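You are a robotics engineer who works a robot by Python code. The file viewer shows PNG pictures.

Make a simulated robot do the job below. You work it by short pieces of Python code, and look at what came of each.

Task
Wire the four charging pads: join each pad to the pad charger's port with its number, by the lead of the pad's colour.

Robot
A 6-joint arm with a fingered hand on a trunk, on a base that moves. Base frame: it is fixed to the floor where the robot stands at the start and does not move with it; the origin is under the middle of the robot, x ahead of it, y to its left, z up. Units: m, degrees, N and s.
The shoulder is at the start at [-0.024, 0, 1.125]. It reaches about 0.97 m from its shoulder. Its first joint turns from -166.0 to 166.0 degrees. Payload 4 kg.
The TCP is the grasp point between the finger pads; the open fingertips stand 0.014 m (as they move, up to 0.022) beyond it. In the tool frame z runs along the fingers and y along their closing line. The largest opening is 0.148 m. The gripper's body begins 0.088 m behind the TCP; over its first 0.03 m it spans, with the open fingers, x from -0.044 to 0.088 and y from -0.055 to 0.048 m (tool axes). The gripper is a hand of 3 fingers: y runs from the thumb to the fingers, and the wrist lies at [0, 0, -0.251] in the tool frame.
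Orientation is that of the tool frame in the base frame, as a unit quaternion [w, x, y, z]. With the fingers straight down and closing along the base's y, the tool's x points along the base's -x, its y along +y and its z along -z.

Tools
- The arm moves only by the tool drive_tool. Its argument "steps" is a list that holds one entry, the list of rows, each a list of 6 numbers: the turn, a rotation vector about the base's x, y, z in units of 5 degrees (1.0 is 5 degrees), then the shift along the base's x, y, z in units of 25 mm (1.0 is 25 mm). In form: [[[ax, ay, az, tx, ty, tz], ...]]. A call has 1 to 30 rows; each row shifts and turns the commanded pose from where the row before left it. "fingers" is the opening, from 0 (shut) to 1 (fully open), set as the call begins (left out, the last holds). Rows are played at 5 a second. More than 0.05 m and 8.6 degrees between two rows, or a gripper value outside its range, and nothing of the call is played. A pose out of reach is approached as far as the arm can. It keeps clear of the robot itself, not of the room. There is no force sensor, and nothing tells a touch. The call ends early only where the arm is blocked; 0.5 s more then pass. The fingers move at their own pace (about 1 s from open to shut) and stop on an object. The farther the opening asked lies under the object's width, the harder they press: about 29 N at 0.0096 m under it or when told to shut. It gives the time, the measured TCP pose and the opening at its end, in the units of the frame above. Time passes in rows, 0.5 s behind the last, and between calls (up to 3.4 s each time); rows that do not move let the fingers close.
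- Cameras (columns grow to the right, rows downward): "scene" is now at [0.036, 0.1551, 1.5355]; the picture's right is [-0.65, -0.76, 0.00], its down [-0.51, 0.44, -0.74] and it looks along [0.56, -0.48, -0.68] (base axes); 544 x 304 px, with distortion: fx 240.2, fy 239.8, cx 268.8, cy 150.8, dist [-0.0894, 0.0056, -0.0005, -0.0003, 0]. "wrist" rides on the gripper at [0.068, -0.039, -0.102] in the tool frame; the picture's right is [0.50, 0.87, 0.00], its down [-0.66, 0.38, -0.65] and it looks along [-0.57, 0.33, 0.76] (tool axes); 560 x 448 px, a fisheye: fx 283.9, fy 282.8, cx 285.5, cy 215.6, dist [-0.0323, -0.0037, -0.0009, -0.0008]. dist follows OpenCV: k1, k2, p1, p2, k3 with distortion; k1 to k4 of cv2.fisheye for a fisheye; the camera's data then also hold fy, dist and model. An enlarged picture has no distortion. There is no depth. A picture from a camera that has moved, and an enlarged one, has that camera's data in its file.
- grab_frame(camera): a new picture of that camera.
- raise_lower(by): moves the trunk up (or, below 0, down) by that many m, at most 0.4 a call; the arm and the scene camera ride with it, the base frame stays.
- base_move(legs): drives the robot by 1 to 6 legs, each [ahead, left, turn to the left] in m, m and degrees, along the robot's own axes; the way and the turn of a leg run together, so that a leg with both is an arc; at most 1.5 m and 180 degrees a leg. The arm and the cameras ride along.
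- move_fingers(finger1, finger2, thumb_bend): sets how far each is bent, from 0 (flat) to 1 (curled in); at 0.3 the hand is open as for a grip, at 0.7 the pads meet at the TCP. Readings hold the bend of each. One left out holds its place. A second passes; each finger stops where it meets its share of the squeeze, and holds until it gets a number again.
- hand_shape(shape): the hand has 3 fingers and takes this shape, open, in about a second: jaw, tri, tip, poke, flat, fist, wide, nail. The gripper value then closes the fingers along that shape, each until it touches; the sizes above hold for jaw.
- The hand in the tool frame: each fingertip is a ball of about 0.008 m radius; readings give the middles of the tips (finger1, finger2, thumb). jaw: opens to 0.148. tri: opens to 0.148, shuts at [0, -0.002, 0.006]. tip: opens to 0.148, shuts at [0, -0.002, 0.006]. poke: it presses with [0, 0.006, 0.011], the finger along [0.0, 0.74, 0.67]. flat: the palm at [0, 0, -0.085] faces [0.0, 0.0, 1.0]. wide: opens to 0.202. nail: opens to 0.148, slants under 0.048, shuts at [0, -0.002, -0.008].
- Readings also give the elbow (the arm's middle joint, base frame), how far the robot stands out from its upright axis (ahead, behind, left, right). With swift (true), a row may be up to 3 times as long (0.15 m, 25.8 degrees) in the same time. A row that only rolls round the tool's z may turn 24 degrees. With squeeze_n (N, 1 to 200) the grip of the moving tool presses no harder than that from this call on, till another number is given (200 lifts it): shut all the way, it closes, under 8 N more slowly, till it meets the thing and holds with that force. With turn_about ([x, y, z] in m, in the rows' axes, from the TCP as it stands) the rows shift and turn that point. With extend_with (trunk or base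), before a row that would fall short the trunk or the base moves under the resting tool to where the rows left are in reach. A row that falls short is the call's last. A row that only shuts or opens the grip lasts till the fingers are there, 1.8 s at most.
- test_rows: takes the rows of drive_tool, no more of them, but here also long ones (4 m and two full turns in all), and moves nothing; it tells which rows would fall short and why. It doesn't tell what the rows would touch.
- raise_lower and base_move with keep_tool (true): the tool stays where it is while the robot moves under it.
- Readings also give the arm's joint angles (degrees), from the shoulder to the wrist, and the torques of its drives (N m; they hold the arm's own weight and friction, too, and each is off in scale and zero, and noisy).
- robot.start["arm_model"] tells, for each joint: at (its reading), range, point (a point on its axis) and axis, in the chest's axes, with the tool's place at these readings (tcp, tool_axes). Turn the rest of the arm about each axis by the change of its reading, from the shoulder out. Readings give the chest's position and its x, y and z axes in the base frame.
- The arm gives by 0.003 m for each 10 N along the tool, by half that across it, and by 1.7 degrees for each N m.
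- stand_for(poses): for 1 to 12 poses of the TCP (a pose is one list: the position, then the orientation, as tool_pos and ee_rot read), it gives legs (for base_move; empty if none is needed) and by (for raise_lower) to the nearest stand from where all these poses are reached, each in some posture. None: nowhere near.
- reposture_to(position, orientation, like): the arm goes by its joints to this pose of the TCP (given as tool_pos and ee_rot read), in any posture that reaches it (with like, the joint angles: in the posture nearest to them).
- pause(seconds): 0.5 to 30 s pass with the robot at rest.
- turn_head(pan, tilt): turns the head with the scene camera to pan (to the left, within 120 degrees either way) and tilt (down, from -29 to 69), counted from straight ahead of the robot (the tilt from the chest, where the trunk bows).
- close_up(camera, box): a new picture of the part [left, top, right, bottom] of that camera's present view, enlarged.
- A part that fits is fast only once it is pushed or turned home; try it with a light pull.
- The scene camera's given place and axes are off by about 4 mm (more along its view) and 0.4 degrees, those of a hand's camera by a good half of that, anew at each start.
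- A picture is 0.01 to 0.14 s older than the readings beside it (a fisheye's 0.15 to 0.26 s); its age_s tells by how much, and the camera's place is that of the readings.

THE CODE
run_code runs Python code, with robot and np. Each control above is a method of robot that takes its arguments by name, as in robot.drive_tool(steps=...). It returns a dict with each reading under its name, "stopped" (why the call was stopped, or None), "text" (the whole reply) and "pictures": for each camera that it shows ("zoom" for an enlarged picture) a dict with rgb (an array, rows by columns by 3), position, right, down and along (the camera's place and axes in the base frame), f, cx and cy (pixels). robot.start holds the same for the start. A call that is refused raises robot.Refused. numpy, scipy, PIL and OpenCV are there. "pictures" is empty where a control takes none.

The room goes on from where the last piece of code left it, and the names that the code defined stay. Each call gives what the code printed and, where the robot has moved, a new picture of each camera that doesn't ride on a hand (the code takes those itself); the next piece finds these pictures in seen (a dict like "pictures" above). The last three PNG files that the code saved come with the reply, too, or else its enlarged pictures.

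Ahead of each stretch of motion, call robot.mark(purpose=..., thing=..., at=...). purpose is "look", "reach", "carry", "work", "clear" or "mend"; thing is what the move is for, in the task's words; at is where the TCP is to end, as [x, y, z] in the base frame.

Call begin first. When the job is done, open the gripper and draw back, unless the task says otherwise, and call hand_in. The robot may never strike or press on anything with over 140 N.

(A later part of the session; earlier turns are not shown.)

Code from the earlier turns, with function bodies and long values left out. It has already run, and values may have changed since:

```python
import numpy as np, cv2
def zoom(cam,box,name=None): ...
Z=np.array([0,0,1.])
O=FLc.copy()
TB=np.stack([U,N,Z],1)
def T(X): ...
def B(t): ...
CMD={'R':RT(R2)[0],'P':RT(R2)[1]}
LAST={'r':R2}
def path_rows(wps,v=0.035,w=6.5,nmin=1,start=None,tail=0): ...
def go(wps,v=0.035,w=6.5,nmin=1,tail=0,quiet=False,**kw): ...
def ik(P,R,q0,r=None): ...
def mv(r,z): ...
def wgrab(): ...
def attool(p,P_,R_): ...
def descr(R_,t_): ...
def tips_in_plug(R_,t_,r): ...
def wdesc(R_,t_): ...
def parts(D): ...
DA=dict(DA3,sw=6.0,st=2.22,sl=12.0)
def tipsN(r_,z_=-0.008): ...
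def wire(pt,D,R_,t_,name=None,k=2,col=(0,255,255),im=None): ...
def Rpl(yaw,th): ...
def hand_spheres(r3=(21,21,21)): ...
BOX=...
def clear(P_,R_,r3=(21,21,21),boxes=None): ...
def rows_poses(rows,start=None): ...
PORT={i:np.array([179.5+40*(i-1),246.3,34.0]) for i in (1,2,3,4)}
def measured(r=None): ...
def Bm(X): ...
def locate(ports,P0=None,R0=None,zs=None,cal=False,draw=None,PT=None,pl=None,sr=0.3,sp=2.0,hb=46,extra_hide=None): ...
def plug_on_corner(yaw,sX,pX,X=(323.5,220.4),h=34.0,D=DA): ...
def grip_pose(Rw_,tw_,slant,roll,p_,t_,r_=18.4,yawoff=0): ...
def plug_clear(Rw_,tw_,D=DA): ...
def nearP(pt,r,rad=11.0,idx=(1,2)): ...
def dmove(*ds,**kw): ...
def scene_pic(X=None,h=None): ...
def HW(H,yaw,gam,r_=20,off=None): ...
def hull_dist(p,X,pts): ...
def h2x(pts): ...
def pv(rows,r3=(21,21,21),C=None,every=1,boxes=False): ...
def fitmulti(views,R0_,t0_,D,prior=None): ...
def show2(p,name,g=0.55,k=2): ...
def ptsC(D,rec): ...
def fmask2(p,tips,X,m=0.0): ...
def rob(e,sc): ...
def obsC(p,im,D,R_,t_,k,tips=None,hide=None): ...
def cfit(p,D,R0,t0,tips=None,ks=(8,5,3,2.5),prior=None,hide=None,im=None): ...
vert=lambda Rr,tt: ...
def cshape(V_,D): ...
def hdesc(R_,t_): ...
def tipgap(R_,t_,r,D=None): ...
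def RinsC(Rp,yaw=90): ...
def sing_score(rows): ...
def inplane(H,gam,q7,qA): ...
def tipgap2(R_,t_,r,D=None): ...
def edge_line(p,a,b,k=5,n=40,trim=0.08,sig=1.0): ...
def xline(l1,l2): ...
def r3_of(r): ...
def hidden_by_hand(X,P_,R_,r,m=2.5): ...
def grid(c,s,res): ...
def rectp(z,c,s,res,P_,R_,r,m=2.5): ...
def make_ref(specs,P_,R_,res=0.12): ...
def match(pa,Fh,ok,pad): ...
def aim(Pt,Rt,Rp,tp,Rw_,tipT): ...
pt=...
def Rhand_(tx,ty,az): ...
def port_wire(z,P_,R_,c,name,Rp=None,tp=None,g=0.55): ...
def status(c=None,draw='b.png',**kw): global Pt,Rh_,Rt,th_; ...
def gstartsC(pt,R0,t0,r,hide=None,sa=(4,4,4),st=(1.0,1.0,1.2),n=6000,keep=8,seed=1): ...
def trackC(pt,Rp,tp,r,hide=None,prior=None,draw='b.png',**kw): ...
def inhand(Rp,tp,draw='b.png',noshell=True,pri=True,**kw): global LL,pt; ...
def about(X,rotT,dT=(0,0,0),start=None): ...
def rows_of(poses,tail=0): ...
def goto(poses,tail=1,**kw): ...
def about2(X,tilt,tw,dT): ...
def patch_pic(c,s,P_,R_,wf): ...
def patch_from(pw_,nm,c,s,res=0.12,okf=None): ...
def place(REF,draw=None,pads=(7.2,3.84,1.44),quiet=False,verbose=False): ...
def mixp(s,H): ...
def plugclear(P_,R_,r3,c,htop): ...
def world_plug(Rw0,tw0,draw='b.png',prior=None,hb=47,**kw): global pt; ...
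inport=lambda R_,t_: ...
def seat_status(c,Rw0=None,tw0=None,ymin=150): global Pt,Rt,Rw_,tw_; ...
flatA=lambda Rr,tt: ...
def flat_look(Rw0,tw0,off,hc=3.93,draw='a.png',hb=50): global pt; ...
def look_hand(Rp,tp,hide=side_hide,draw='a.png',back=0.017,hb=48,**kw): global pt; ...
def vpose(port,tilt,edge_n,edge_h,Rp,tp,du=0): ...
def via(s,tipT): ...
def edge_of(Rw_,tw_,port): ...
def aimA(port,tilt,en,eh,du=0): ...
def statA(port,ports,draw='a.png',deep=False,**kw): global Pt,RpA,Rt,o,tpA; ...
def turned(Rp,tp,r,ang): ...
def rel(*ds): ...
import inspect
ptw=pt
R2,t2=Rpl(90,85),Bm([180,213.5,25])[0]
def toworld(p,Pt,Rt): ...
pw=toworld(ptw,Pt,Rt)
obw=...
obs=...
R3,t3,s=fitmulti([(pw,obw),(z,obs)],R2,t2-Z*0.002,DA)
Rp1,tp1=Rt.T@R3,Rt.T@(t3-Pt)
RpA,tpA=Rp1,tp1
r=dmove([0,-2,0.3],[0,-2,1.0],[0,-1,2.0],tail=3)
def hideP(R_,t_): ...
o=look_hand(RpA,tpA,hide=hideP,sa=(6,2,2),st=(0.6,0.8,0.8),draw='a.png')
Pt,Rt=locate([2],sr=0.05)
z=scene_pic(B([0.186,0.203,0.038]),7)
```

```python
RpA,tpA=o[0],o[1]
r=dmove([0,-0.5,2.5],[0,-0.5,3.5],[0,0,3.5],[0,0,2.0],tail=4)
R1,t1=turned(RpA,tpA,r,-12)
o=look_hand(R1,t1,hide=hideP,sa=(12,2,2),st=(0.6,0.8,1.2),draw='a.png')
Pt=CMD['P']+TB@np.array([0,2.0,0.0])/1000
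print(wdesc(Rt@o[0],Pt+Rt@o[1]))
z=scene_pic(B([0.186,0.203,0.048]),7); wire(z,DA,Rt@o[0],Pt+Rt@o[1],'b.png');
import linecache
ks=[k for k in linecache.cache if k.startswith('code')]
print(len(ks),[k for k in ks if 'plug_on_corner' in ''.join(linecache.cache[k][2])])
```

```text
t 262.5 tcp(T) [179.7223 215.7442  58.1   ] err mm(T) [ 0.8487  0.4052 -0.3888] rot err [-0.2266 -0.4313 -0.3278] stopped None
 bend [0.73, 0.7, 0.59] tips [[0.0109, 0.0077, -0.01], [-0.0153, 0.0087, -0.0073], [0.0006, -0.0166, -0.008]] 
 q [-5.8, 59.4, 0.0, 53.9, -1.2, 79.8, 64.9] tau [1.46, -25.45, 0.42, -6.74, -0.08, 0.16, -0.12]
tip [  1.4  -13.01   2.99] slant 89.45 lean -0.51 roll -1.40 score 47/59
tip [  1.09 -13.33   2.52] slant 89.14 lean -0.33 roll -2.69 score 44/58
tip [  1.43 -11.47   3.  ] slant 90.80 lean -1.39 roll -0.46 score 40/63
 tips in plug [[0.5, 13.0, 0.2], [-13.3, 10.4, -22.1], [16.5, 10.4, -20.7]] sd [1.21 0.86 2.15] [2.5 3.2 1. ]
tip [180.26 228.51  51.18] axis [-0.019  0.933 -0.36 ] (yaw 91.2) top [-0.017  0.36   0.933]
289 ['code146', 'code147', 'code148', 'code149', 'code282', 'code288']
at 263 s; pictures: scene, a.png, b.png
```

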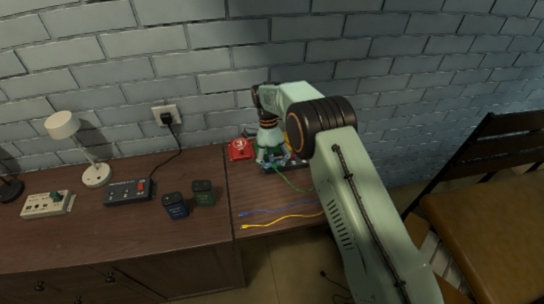

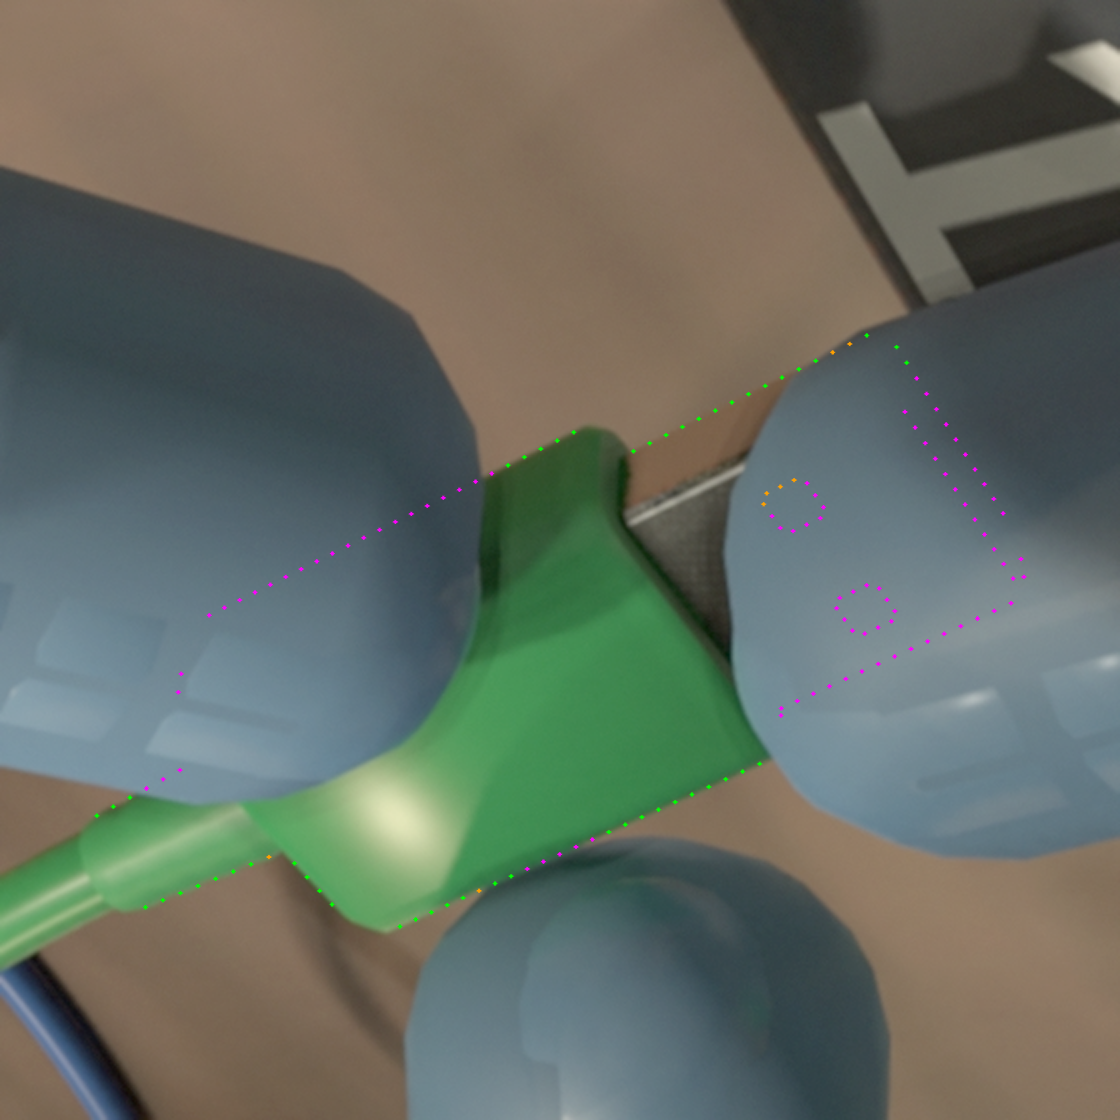

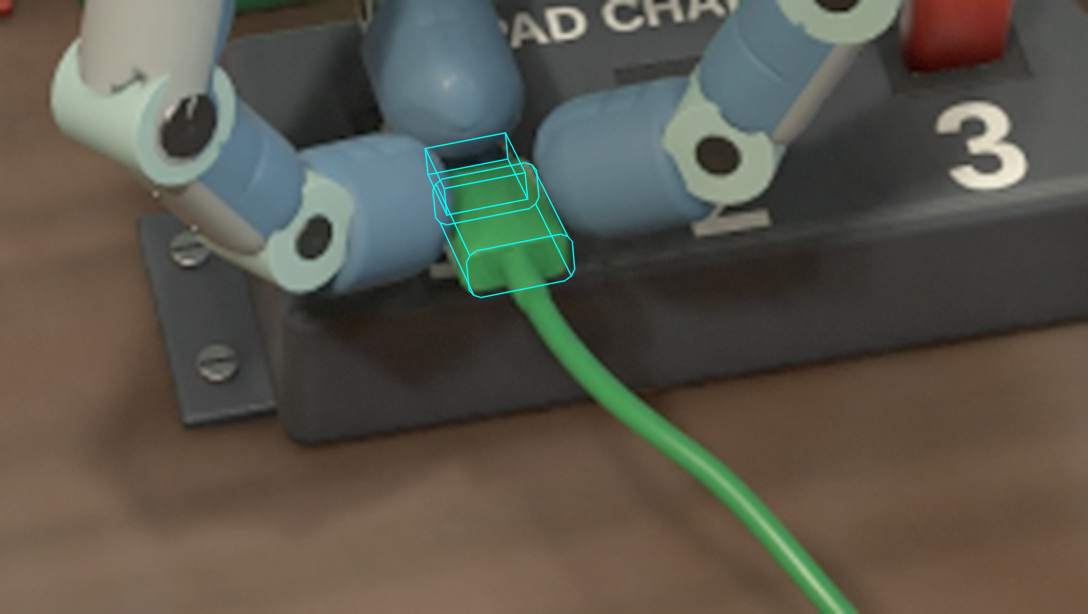

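```python
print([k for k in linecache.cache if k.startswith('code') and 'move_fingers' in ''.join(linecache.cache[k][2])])
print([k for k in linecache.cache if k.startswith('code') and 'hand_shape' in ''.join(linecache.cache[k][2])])
print({k:v for k,v in robot.start.items() if k not in ('pictures','text','arm_model')})
print(LAST['r']['text'])
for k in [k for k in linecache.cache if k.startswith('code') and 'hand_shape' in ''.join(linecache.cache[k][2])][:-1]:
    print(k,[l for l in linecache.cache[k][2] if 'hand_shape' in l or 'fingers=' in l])
```

```text
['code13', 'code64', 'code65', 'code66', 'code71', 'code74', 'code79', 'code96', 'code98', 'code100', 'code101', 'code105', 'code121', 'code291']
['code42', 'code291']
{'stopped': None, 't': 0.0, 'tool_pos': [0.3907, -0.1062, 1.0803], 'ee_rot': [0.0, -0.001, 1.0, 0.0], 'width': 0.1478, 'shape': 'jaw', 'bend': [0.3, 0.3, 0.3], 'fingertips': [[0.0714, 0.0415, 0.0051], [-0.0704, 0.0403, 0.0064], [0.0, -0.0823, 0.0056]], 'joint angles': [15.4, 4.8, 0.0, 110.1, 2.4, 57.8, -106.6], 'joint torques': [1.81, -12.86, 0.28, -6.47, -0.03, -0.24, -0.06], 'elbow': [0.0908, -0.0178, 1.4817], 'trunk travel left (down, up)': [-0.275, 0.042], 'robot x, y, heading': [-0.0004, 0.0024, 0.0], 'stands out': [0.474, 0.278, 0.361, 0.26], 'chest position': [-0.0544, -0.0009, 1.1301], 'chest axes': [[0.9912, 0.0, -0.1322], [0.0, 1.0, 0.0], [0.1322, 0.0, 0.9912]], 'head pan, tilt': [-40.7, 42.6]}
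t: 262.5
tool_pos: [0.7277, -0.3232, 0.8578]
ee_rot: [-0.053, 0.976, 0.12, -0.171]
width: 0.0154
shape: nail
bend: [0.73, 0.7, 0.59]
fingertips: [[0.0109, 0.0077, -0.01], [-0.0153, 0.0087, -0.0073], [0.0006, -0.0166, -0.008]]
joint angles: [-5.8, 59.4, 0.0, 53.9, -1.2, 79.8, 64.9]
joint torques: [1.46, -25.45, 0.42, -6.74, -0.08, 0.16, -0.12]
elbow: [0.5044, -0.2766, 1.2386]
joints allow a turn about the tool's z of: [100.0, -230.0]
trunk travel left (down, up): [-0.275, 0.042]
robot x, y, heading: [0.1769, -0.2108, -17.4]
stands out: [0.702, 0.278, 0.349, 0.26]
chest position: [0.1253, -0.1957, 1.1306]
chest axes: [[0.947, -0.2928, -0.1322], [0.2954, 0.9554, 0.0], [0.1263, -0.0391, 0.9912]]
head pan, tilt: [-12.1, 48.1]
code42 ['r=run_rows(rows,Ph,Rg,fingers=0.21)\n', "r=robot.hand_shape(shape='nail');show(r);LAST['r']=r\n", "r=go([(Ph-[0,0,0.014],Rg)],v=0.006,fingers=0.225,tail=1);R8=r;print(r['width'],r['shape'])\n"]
at 263 s; pictures: none, as the robot has not moved
```

```python
import re
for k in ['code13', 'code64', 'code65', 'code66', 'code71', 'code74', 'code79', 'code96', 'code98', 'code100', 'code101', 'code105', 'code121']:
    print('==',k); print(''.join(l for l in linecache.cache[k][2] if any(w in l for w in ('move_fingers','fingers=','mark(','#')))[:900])
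rs=[(k,v) for k,v in globals().items() if isinstance(v,dict) and 'bend' in v and 'fingertips' in v]
for k,v in rs: print(k,v['t'],v['shape'],v['bend'],[(round(np.hypot(a[0],a[1])*1000,1),round(a[2]*1000,1)) for a in v['fingertips']])
```

```text
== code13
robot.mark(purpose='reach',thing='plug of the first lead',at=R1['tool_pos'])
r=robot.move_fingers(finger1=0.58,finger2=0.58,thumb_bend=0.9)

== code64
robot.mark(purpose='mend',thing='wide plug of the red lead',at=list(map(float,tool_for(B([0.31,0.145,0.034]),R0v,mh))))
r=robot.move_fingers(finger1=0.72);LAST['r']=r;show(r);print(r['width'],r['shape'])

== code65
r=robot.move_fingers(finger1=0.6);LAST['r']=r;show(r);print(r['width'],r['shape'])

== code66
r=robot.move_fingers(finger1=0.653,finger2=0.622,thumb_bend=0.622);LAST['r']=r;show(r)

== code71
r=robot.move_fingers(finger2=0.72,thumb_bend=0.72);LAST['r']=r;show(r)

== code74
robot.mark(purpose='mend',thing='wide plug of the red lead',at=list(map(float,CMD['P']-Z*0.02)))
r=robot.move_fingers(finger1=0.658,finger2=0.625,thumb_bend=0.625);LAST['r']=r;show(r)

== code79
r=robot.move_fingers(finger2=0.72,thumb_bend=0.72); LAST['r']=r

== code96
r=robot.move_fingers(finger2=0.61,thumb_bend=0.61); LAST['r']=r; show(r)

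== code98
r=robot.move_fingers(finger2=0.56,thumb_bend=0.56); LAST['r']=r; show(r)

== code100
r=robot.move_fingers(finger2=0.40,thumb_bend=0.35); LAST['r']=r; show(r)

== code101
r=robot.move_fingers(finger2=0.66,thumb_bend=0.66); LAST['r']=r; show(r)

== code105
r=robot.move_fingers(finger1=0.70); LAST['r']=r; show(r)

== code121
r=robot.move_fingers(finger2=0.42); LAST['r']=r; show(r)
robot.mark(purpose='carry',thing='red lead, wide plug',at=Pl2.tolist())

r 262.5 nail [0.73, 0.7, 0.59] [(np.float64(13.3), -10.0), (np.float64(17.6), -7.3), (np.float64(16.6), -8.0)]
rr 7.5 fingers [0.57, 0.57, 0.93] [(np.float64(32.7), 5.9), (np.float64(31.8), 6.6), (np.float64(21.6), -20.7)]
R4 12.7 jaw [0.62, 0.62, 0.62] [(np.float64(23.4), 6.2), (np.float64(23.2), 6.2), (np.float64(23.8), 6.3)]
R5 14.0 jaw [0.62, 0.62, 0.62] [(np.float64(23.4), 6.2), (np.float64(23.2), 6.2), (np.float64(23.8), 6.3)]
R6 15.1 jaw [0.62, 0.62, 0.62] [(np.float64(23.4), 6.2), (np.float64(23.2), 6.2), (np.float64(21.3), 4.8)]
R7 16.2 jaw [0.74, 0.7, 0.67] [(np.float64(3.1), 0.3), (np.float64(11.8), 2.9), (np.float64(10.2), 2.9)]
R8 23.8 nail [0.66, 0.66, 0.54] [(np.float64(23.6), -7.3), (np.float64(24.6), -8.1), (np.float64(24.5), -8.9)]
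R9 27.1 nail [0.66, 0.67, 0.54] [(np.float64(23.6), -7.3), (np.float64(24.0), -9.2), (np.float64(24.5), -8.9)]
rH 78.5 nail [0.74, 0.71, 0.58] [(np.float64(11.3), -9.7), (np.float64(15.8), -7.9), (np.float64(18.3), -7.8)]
at 263 s; pictures: none, as the robot has not moved
```

```python
RpA,tpA=o[0],o[1]
z=scene_pic(B([0.26,0.15,0.0]),75); show2(z,'a.png',0.6,2)
w=wgrab(); show2(w,'b.png',0.6,2)
qn=np.array(LAST['r']['joint angles'])
def tripod_pose(Rw_,tw_,slant,p2,t2,r_,roll=0):
    return grip_pose(Rw_,tw_,slant,roll,p2,t2,r_)
for yaw in (135,120,105):
  for pX in (-29,-26):
    Rc_,tc_=plug_on_corner(yaw,0,pX,X=(323.5,220.0))
    for slant,t2,p2 in ((40,-4,-29.5),(30,-7,-29.5),(20,-8.5,-28.5)):
        P_,R_=tripod_pose(Rc_,tc_,slant,p2,t2,16)
        X=((P_+tipsN(0.016)@R_.T)-tc_)@Rc_*1000
        print(yaw,pX,slant,X[0].round(1),clear(P_,R_,(14,16,16)),clear(P_,R_,(20.5,)*3),ik(P_,R_,qn)[0])
```

```text
135 -29 40 [ -0.   14.4 -14.1] {'charger': (-1.0, 38), 'table': 20.7} {'charger': (2.4, 38), 'table': 18.9} [ 24.6  50.4   0.   99.2 -89.7 -48.8  91.4]
135 -29 30 [ -0.   13.8 -17.5] {'charger': (-1.4, 38), 'table': 15.3} {'charger': (2.1, 38), 'table': 13.4} [ 27.   54.9   0.   98.5 -83.3 -59.1  83.3]
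135 -29 20 [ -0.   14.1 -20.3] {'charger': (-2.2, 19), 'table': 11.2} {'charger': (1.1, 19), 'table': 9.1} [ 28.6  60.1   0.   96.4 -79.4 -69.6  78.3]
135 -26 40 [ -0.   14.4 -14.1] {'charger': (1.0, 19), 'table': 20.7} {'charger': (4.5, 38), 'table': 18.9} [ 24.9  50.3   0.   99.4 -89.8 -48.9  91.2]
135 -26 30 [ -0.   13.8 -17.5] {'charger': (0.7, 38), 'table': 15.3} {'charger': (4.2, 38), 'table': 13.4} [ 27.3  54.9   0.   98.7 -83.5 -59.2  83.2]
135 -26 20 [ -0.   14.1 -20.3] {'charger': (-0.0, 19), 'table': 11.2} {'charger': (3.3, 38), 'table': 9.1} [ 28.9  60.1   0.   96.5 -79.7 -69.7  78.2]
120 -29 40 [ -0.   14.4 -14.1] {'charger': (-3.7, 38), 'table': 20.7} {'charger': (-1.0, 38), 'table': 18.9} [ 21.9  47.4   0.  108.1 -67.2 -43.4  82.8]
120 -29 30 [ -0.   13.8 -17.5] {'charger': (-4.2, 38), 'table': 15.3} {'charger': (-1.3, 38), 'table': 13.4} [ 24.1  51.9   0.  108.7 -61.4 -55.9  74.4]
120 -29 20 [ -0.   14.1 -20.3] {'charger': (-5.1, 38), 'table': 11.2} {'charger': (-2.5, 38), 'table': 9.1} [ 25.7  57.3   0.  107.4 -58.8 -68.2  69.5]
120 -26 40 [ -0.   14.4 -14.1] {'charger': (-1.2, 38), 'table': 20.7} {'charger': (1.6, 38), 'table': 18.9} [ 22.2  47.3   0.  108.4 -67.3 -43.6  82.5]
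120 -26 30 [ -0.   13.8 -17.5] {'charger': (-1.6, 38), 'table': 15.3} {'charger': (1.3, 38), 'table': 13.4} [ 24.4  51.8   0.  109.  -61.6 -56.1  74.2]
120 -26 20 [ -0.   14.1 -20.3] {'charger': (-2.5, 38), 'table': 11.2} {'charger': (0.1, 38), 'table': 9.1} [ 26.   57.3   0.  107.7 -59.  -68.4  69.3]
105 -29 40 [ -0.   14.4 -14.1] {'charger': (-6.6, 38), 'table': 20.7} {'charger': (-5.0, 38), 'table': 18.9} [ 17.6  45.3   0.  114.5 -41.8 -41.1  73.5]
105 -29 30 [ -0.   13.8 -17.5] {'charger': (-7.5, 38), 'table': 15.3} {'charger': (-5.4, 38), 'table': 13.4} [ 19.2  50.    0.  116.1 -37.8 -56.   67. ]
105 -29 20 [ -0.   14.1 -20.3] {'charger': (-8.5, 38), 'table': 11.2} {'charger': (-6.7, 38), 'table': 9.1} [ 20.3  55.7   0.  115.4 -36.5 -70.1  63.3]
105 -26 40 [ -0.   14.4 -14.1] {'charger': (-4.0, 38), 'table': 20.7} {'charger': (-2.2, 38), 'table': 18.9} [ 17.8  45.2   0.  115.  -41.8 -41.4  73.2]
105 -26 30 [ -0.   13.8 -17.5] {'charger': (-4.6, 38), 'table': 15.3} {'charger': (-2.5, 38), 'table': 13.4} [ 19.4  50.    0.  116.5 -37.9 -56.3  66.8]
105 -26 20 [ -0.   14.1 -20.3] {'charger': (-5.6, 38), 'table': 11.2} {'charger': (-3.8, 38), 'table': 9.1} [ 20.6  55.7   0.  115.9 -36.6 -70.5  63.1]
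at 263 s; pictures: a.png, b.png
```

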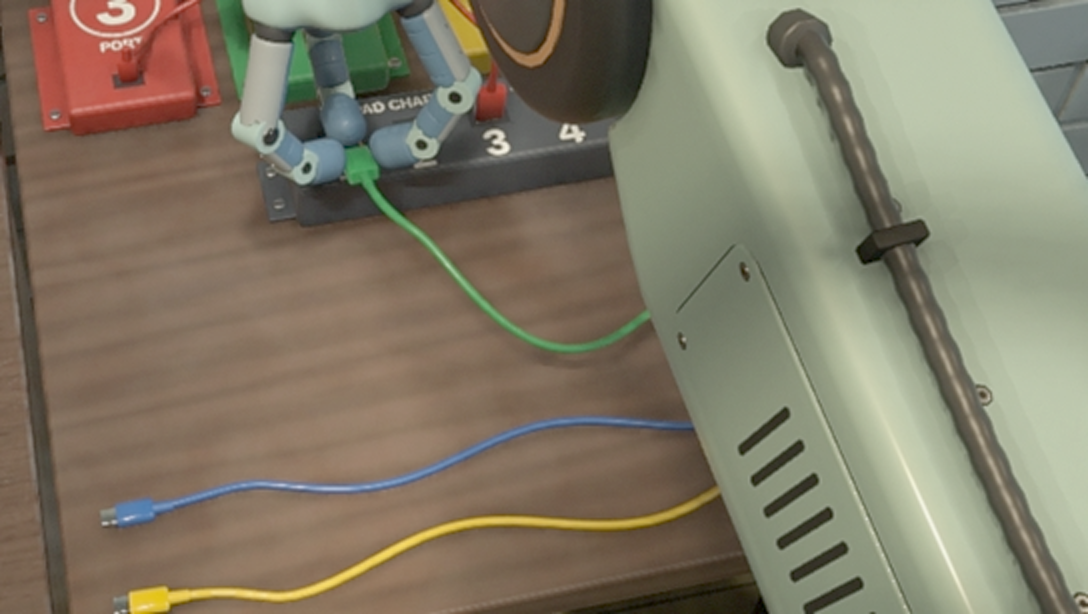

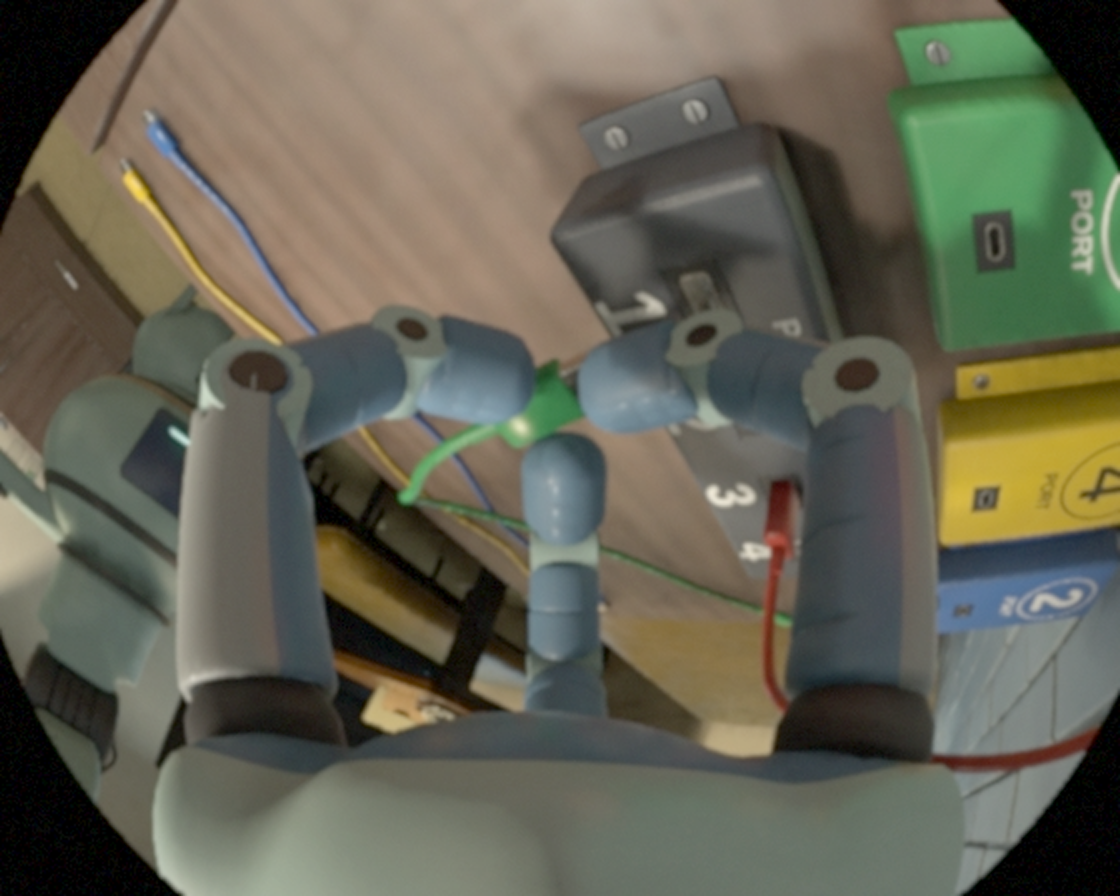

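```python
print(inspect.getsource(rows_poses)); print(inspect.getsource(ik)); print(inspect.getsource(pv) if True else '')
def postclear(P_,R_,ports,r3=(14,17,17),top=140):
    X,rad=hand_spheres(r3); Xw=((P_-O)*1000+X@R_.T)@TB; out={}
    for i in ports:
        c=np.array(PORT[i],float)
        d1=np.linalg.norm(np.maximum(0,np.abs(Xw-[c[0],c[1],44.5])-[7.75,3.93,10.5]),axis=1)-rad
        d2=np.linalg.norm(np.maximum(0,np.abs(Xw-[c[0],c[1],(55+top)/2])-[0,0,(top-55)/2]),axis=1)-rad-2
        out[i]=(round(float(d1.min())),round(float(d2.min())))
    return out
r=LAST['r']; tips=np.array(r['fingertips']); mH=(tips[1]+tips[2])/2
print(T(CMD['P']+CMD['R']@mH)*1000, mH, mv(0.0168,-0.008))
wps=[HW([205,178,62],96,15,16.8),HW([270,165,60],112,6,16.8),HW([365,165,58],135,-2,16.8),HW([352,192,56],138,-4,16.8),HW([324.5,219,55],138,-5,16.8)]
rows=path_rows(wps,v=0.016,w=5,tail=3); q=np.array(r['joint angles'])
for P_,R_ in rows_poses(rows)[:-3]:
    q,e=ik(P_,R_,q); print((T(P_+R_@mH)*1000).round(1),plug_clear(R_@RpA,P_+R_@tpA),clear(P_,R_,(14,17,17)),postclear(P_,R_,[3]),q)
```

```text
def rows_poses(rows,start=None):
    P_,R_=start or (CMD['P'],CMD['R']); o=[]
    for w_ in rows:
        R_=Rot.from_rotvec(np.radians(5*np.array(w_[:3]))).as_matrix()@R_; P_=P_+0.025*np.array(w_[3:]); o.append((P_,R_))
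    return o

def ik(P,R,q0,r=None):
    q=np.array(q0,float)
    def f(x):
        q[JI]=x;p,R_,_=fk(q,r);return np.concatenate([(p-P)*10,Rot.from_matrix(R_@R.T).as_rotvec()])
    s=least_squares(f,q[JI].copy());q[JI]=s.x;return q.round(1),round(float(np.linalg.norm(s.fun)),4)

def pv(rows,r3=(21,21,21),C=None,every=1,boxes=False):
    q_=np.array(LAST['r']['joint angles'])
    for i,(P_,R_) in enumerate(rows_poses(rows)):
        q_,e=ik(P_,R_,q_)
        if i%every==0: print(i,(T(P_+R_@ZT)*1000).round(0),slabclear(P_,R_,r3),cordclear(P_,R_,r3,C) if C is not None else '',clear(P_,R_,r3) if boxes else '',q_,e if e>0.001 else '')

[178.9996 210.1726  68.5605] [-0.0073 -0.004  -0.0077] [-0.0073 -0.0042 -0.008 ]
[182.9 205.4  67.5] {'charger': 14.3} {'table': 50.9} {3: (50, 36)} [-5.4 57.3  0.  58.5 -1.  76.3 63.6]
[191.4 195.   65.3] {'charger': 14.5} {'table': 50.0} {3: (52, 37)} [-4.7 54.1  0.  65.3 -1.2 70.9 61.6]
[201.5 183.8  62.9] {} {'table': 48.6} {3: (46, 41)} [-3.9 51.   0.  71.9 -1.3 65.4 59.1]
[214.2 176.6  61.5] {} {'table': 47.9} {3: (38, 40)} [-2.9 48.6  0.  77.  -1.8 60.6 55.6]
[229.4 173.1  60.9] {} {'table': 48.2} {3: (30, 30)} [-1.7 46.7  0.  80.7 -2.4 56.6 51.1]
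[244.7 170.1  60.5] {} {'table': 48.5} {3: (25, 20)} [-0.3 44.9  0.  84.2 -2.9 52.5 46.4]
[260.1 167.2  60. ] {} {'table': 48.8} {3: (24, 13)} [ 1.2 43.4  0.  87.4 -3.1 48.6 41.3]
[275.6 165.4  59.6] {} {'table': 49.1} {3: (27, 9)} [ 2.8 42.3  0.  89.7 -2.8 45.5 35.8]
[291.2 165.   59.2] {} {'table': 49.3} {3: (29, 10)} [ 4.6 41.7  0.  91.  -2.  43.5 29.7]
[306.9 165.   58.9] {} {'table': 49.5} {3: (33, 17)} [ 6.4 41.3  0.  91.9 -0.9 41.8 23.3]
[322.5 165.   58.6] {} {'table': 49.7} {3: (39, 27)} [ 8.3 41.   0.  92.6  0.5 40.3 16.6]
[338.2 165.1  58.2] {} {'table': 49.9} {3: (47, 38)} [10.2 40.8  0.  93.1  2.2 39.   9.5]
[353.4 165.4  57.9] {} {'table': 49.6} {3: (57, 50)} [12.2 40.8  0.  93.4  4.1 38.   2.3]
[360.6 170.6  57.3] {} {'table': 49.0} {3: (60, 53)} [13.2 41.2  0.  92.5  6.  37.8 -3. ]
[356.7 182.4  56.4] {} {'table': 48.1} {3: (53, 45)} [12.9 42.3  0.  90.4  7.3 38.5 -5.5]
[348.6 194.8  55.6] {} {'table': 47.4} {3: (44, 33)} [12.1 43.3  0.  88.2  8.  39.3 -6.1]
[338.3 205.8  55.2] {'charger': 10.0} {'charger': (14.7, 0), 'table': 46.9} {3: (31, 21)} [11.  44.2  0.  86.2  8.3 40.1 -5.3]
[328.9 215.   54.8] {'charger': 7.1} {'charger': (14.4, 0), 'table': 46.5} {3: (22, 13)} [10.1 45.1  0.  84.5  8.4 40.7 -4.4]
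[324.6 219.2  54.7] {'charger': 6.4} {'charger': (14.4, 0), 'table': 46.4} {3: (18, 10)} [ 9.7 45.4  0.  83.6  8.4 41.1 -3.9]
at 263 s; pictures: none, as the robot has not moved
```

```python
wps=[HW([205,178,66],96,15,16.8),HW([270,163,62],112,6,16.8),HW([368,162,60],135,-2,16.8),HW([354,190,60],138,-4,16.8),HW([326.5,217,58],138,-5,16.8)]
robot.mark(purpose='carry',thing='green lead, wide plug: onto the charger corner for a firm grip',at=[float(x) for x in wps[-1][0]])
r=go(wps,v=0.016,w=5,tail=3)
w=wgrab(); show2(w,'c.png',0.6,2)
Pt,Rt=locate([4],draw='b.png',sr=0.2)
o=look_hand(RpA,tpA,hide=hideP,sa=(10,2,2),st=(0.6,0.8,1.2),draw='a.png')
print(wdesc(Rt@o[0],Pt+Rt@o[1]))
```

```text
t 267.0 tcp(T) [321.1762 223.0192  50.5   ] err mm(T) [ 1.413  -0.0466 -0.2626] rot err [-0.0861 -0.4861 -0.185 ] stopped None
 bend [0.73, 0.71, 0.59] tips [[0.0109, 0.0077, -0.01], [-0.0145, 0.008, -0.0088], [0.0004, -0.0171, -0.0073]] 
 q [9.7, 44.8, 0.0, 84.1, 7.8, 41.1, -3.4] tau [2.39, -23.33, 0.25, -5.17, 0.06, -0.26, -0.17]
locate: true-read [-1.56  0.07  0.75] rot [ 0.01  0.03 -0.03] sd [0.2  0.24 0.67] inl 31/42 true-cmd [-0.14  0.02  0.49] 
tip [  1.76 -13.59   2.76] slant 85.91 lean 3.26 roll -1.16 score 43/62
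tip [  1.52 -12.41   2.47] slant 90.64 lean -0.04 roll 0.78 score 42/62
tip [  1.53 -12.41   2.48] slant 90.62 lean -0.02 roll 0.79 score 42/62
 tips in plug [[0.7, 12.7, -1.2], [-13.5, 10.2, -22.2], [15.6, 8.2, -23.4]] sd [1.59 0.94 2.37] [3.9 3.9 2.3]
tip [310.61 233.65  49.6 ] axis [-0.701  0.713  0.009] (yaw 134.5) top [0.018 0.005 1.   ]
at 268 s; pictures: scene, c.png, b.png, a.png
```

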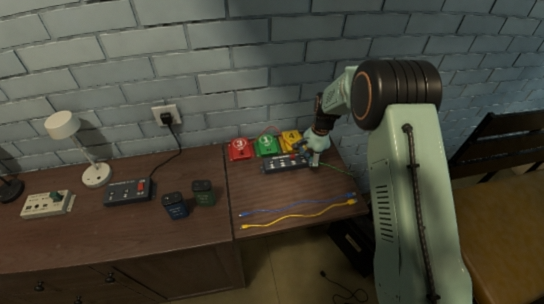

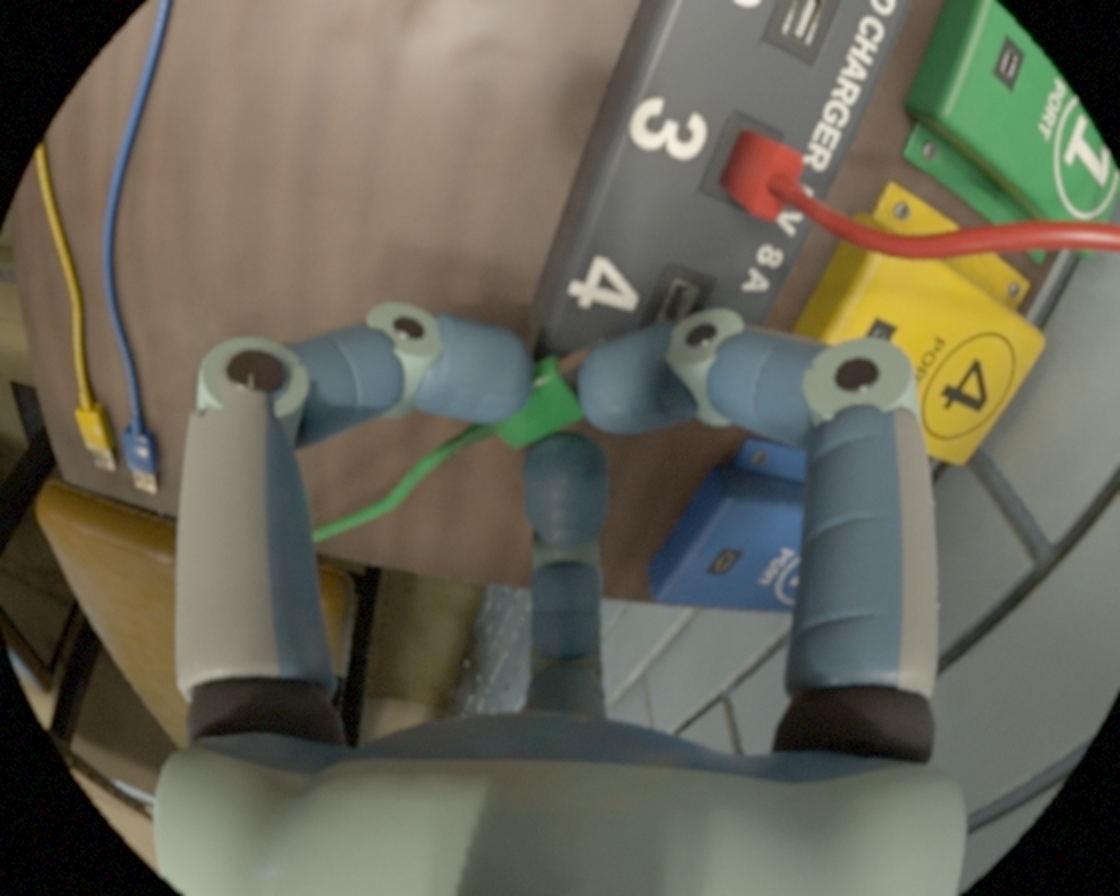

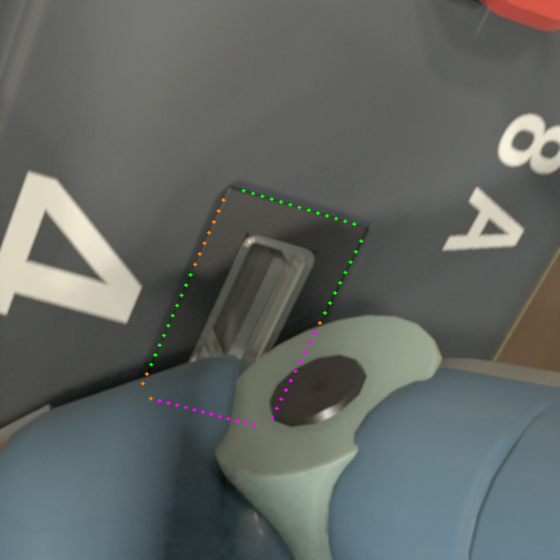

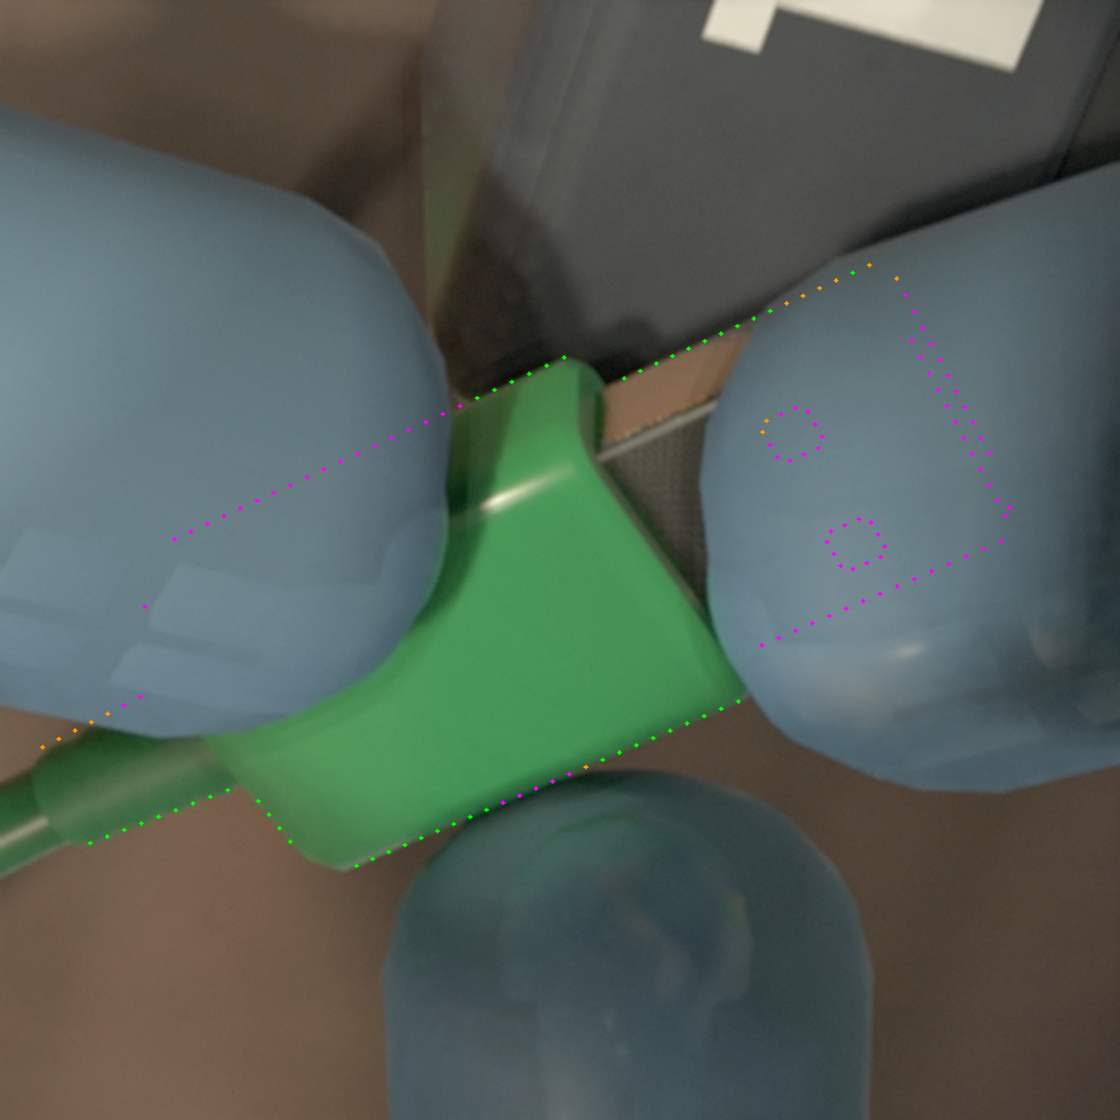

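```python
RpA,tpA=o[0],o[1]
z=scene_pic(B([0.41,0.17,0.0]),42); show2(z,'a.png',0.6,2)
zz=zoom('wrist',[20,180,260,400]); show2(zz,'b.png',0.6,2)
```

```text
at 272 s; pictures: a.png, b.png
```

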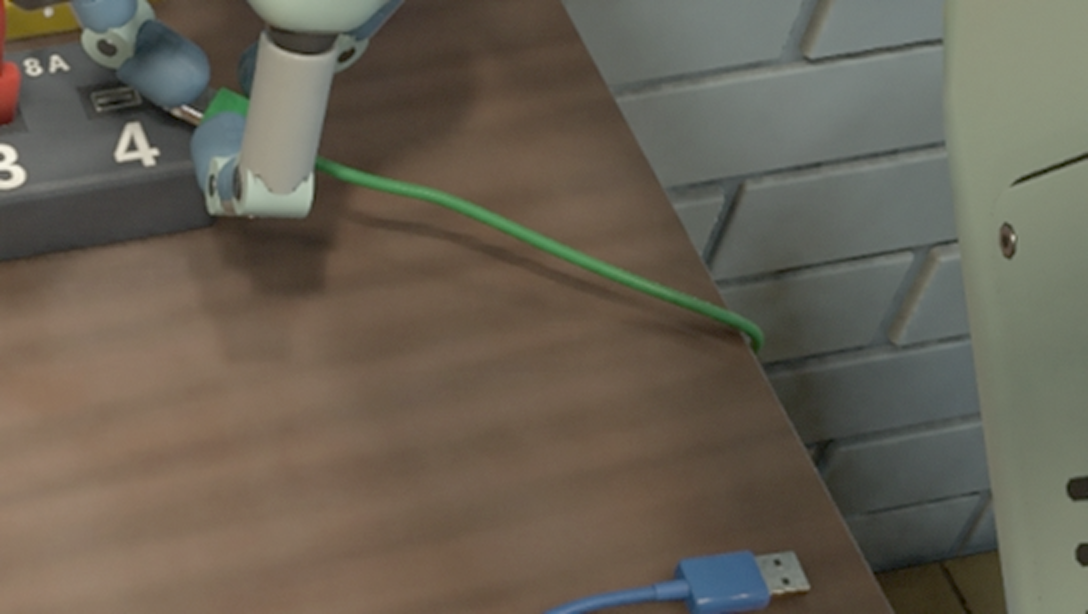

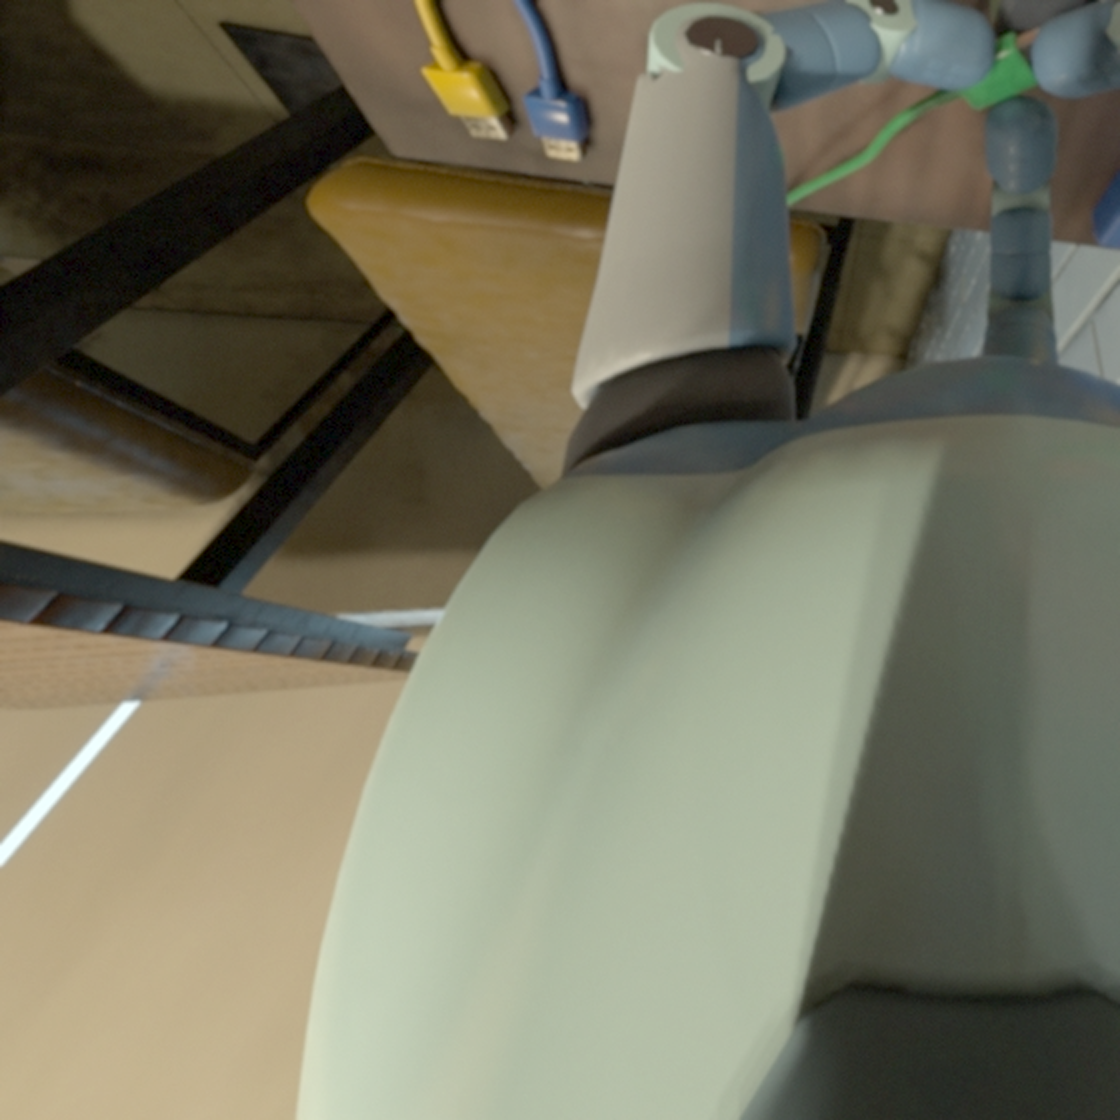

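```python
BOX['flangeL']=([137,222,0],[153.5,264,3.5],0)
wps=[HW([318,185,63],148,-5,16.8),HW([270,163,68],163,-8,16.8),HW([190,165,75],173,-8,16.8),HW([132,195,80],173,-9,16.8),HW([127,241,70],170,-10,16.8)]
rows=path_rows(wps,v=0.014,w=5,tail=3); q=np.array(LAST['r']['joint angles'])
for P_,R_ in rows_poses(rows)[:-3]:
    q,e=ik(P_,R_,q); print((T(P_+R_@mH)*1000).round(1),clear(P_,R_,(14,17,17)),postclear(P_,R_,[3]),q)
print()
for u_ in (130,125,120):
  for gam in (-5,-15,-25):
    for h_ in (26,16):
        P_,R_=HW([u_,243,h_],172,gam,19.5); print(u_,gam,h_,clear(P_,R_,(19.5,)*3))
```

```text
[325.3 212.2  58.4] {'table': 50.2} {3: (20, 7)} [ 9.9 44.2  0.  85.5  8.6 40.6 -5.9]
[322.3 201.1  60.2] {'table': 51.9} {3: (21, 6)} [ 9.8 42.8  0.  88.3  9.  39.5 -9.8]
[317.8 189.3  62.1] {'table': 53.8} {3: (28, 13)} [  9.6  41.3   0.   91.3   9.6  38.4 -14.1]
[309.  181.2  63.6] {'table': 55.3} {3: (36, 23)} [  9.1  40.1   0.   93.5  10.6  37.5 -18.4]
[297.  175.6  64.9] {'table': 56.6} {3: (43, 34)} [  8.3  39.2   0.   95.3  12.   36.9 -22.5]
[285.  170.1  66.1] {'table': 57.8} {3: (52, 47)} [  7.5  38.3   0.   96.9  13.3  36.4 -26.6]
[272.7 165.3  67.4] {'table': 59.1} {3: (49, 51)} [  6.5  37.6   0.   98.2  14.5  36.  -30.2]
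[259.5 163.6  68.6] {'table': 60.3} {3: (45, 42)} [  5.3  37.2   0.   98.8  14.7  35.9 -31.6]
[245.8 163.9  69.8] {'table': 61.5} {3: (44, 32)} [  3.8  37.1   0.   98.8  14.4  36.  -31.6]
[232.1 164.2  71. ] {'table': 62.7} {3: (43, 26)} [  2.3  37.    0.   98.7  14.   36.2 -31.5]
[218.4 164.6  72.2] {'table': 63.9} {3: (45, 26)} [  0.8  36.9   0.   98.6  13.6  36.4 -31.4]
[204.7 164.9  73.4] {'table': 65.1} {3: (51, 30)} [ -0.6  36.9   0.   98.4  13.2  36.6 -31.2]
[191.2 166.4  74.5] {'table': 66.3} {3: (57, 37)} [ -2.1  37.    0.   97.8  12.8  37.  -30.9]
[178.6 171.1  75.6] {'table': 67.4} {3: (62, 45)} [ -3.3  37.5   0.   96.6  12.6  37.6 -29.8]
[166.4 177.4  76.7] {'table': 68.4} {3: (68, 53)} [ -4.5  38.1   0.   94.9  12.4  38.4 -28.4]
[154.2 183.8  77.7] {'table': 69.5} {3: (76, 62)} [ -5.6  38.8   0.   93.2  12.2  39.2 -27. ]
[141.9 190.1  78.8] {'table': 70.5} {3: (86, 73)} [ -6.8  39.6   0.   91.4  12.   40.1 -25.6]
[133.3 198.7  78.5] {'table': 70.3} {3: (92, 81)} [ -7.4  40.7   0.   89.1  11.9  41.1 -24.4]
[130.2 211.   76.3] {'table': 68.0} {3: (93, 83)} [ -7.5  42.4   0.   86.   12.   42.3 -23.5]
[128.8 224.3  73.4] {'table': 65.1} {3: (93, 86)} [ -7.3  44.2   0.   82.6  12.1  43.6 -22.6]
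[127.5 235.9  70.8] {'table': 62.5} {3: (95, 88)} [ -7.2  45.9   0.   79.5  12.1  44.9 -21.8]
[126.9 241.3  69.7] {'table': 61.4} {3: (96, 90)} [ -7.2  46.7   0.   78.   12.1  45.4 -21.4]

130 -5 26 {'charger': (0.6, 24), 'pad1': (14.6, 24), 'flangeL': (14.4, 19), 'table': 17.4}
130 -5 16 {'charger': (0.3, 24), 'pad1': (11.1, 24), 'flangeL': (4.7, 19), 'table': 7.4}
130 -15 26 {'charger': (-0.7, 24), 'pad1': (13.6, 24), 'flangeL': (14.4, 19), 'table': 17.4}
130 -15 16 {'charger': (-0.8, 24), 'pad1': (10.6, 27), 'flangeL': (4.7, 19), 'table': 7.4}
130 -25 26 {'charger': (-1.5, 24), 'pad1': (12.6, 24), 'flangeL': (14.4, 19), 'table': 17.4}
130 -25 16 {'charger': (-1.5, 24), 'pad1': (9.1, 31), 'flangeL': (4.7, 19), 'table': 7.4}
125 -5 26 {'charger': (4.5, 24), 'table': 17.4}
125 -5 16 {'charger': (4.2, 24), 'pad1': (12.7, 24), 'flangeL': (7.2, 19), 'table': 7.4}
125 -15 26 {'charger': (3.1, 24), 'pad1': (14.9, 24), 'table': 17.4}
125 -15 16 {'charger': (3.1, 24), 'pad1': (10.8, 27), 'flangeL': (6.7, 20), 'table': 7.4}
125 -25 26 {'charger': (2.3, 24), 'pad1': (13.8, 24), 'table': 17.4}
125 -25 16 {'charger': (2.3, 24), 'pad1': (9.1, 31), 'flangeL': (6.1, 20), 'table': 7.4}
120 -5 26 {'charger': (8.9, 24), 'table': 17.4}
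120 -5 16 {'charger': (8.6, 24), 'pad1': (14.4, 27), 'flangeL': (9.8, 20), 'table': 7.4}
120 -15 26 {'charger': (7.5, 24), 'table': 17.4}
120 -15 16 {'charger': (7.0, 27), 'pad1': (11.9, 27), 'flangeL': (9.0, 21), 'table': 7.4}
120 -25 26 {'charger': (6.6, 24), 'table': 17.4}
120 -25 16 {'charger': (5.2, 27), 'pad1': (9.1, 31), 'flangeL': (7.8, 21), 'table': 7.4}
at 272 s; pictures: none, as the robot has not moved
```

```python
wps=[HW([318,185,63],148,-5,16.8),HW([270,163,68],163,-8,16.8),HW([190,165,75],173,-8,16.8),HW([128,198,82],173,-9,16.8),HW([117,246,72],171,-10,16.8),HW([116,247,52],171,-10,16.8)]
robot.mark(purpose='mend',thing='green lead: draw it back onto the table, wide plug to the left end of the charger',at=[float(x) for x in wps[-1][0]])
r=go(wps,v=0.014,w=5,tail=3)
w=wgrab(); show2(w,'c.png',0.6,2)
z=scene_pic(B([0.17,0.235,0.03]),40); show2(z,'b.png',0.6,2)
o=look_hand(RpA,tpA,hide=hideP,sa=(10,2,2),st=(0.6,0.8,1.2),draw='a.png')
Pt,Rt=measured()
print(wdesc(Rt@o[0],Pt+Rt@o[1]))
```

```text
t 277.7 tcp(T) [106.6729 249.4599  46.4   ] err mm(T) [0.2156 0.9485 0.8198] rot err [ 0.3318 -0.2085 -0.1265] stopped None
 bend [0.73, 0.71, 0.59] tips [[0.0109, 0.0077, -0.01], [-0.0141, 0.0077, -0.0075], [0.0006, -0.0161, -0.0083]] 
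 q [-8.2, 49.5, 0.0, 75.4, 11.8, 44.9, -21.1] tau [0.47, -24.64, 0.27, -5.62, 0.11, -0.24, -0.09]
tip [  1.42 -12.65   4.09] slant 84.98 lean 1.12 roll 0.30 score 44/58
tip [  1.12 -12.56   3.59] slant 86.30 lean 0.26 roll -0.12 score 44/59
tip [  1.49 -12.61   4.2 ] slant 84.90 lean 1.18 roll 0.48 score 44/58
 tips in plug [[0.1, 14.1, -0.6], [-12.8, 9.6, -21.7], [15.2, 10.7, -21.5]] sd [0.52 0.29 0.83] [1.2 1.2 0.4]
tip [ 93.91 252.96  44.54] axis [-0.981  0.177  0.084] (yaw 169.8) top [ 0.081 -0.025  0.996]
at 278 s; pictures: scene, c.png, b.png, a.png
```

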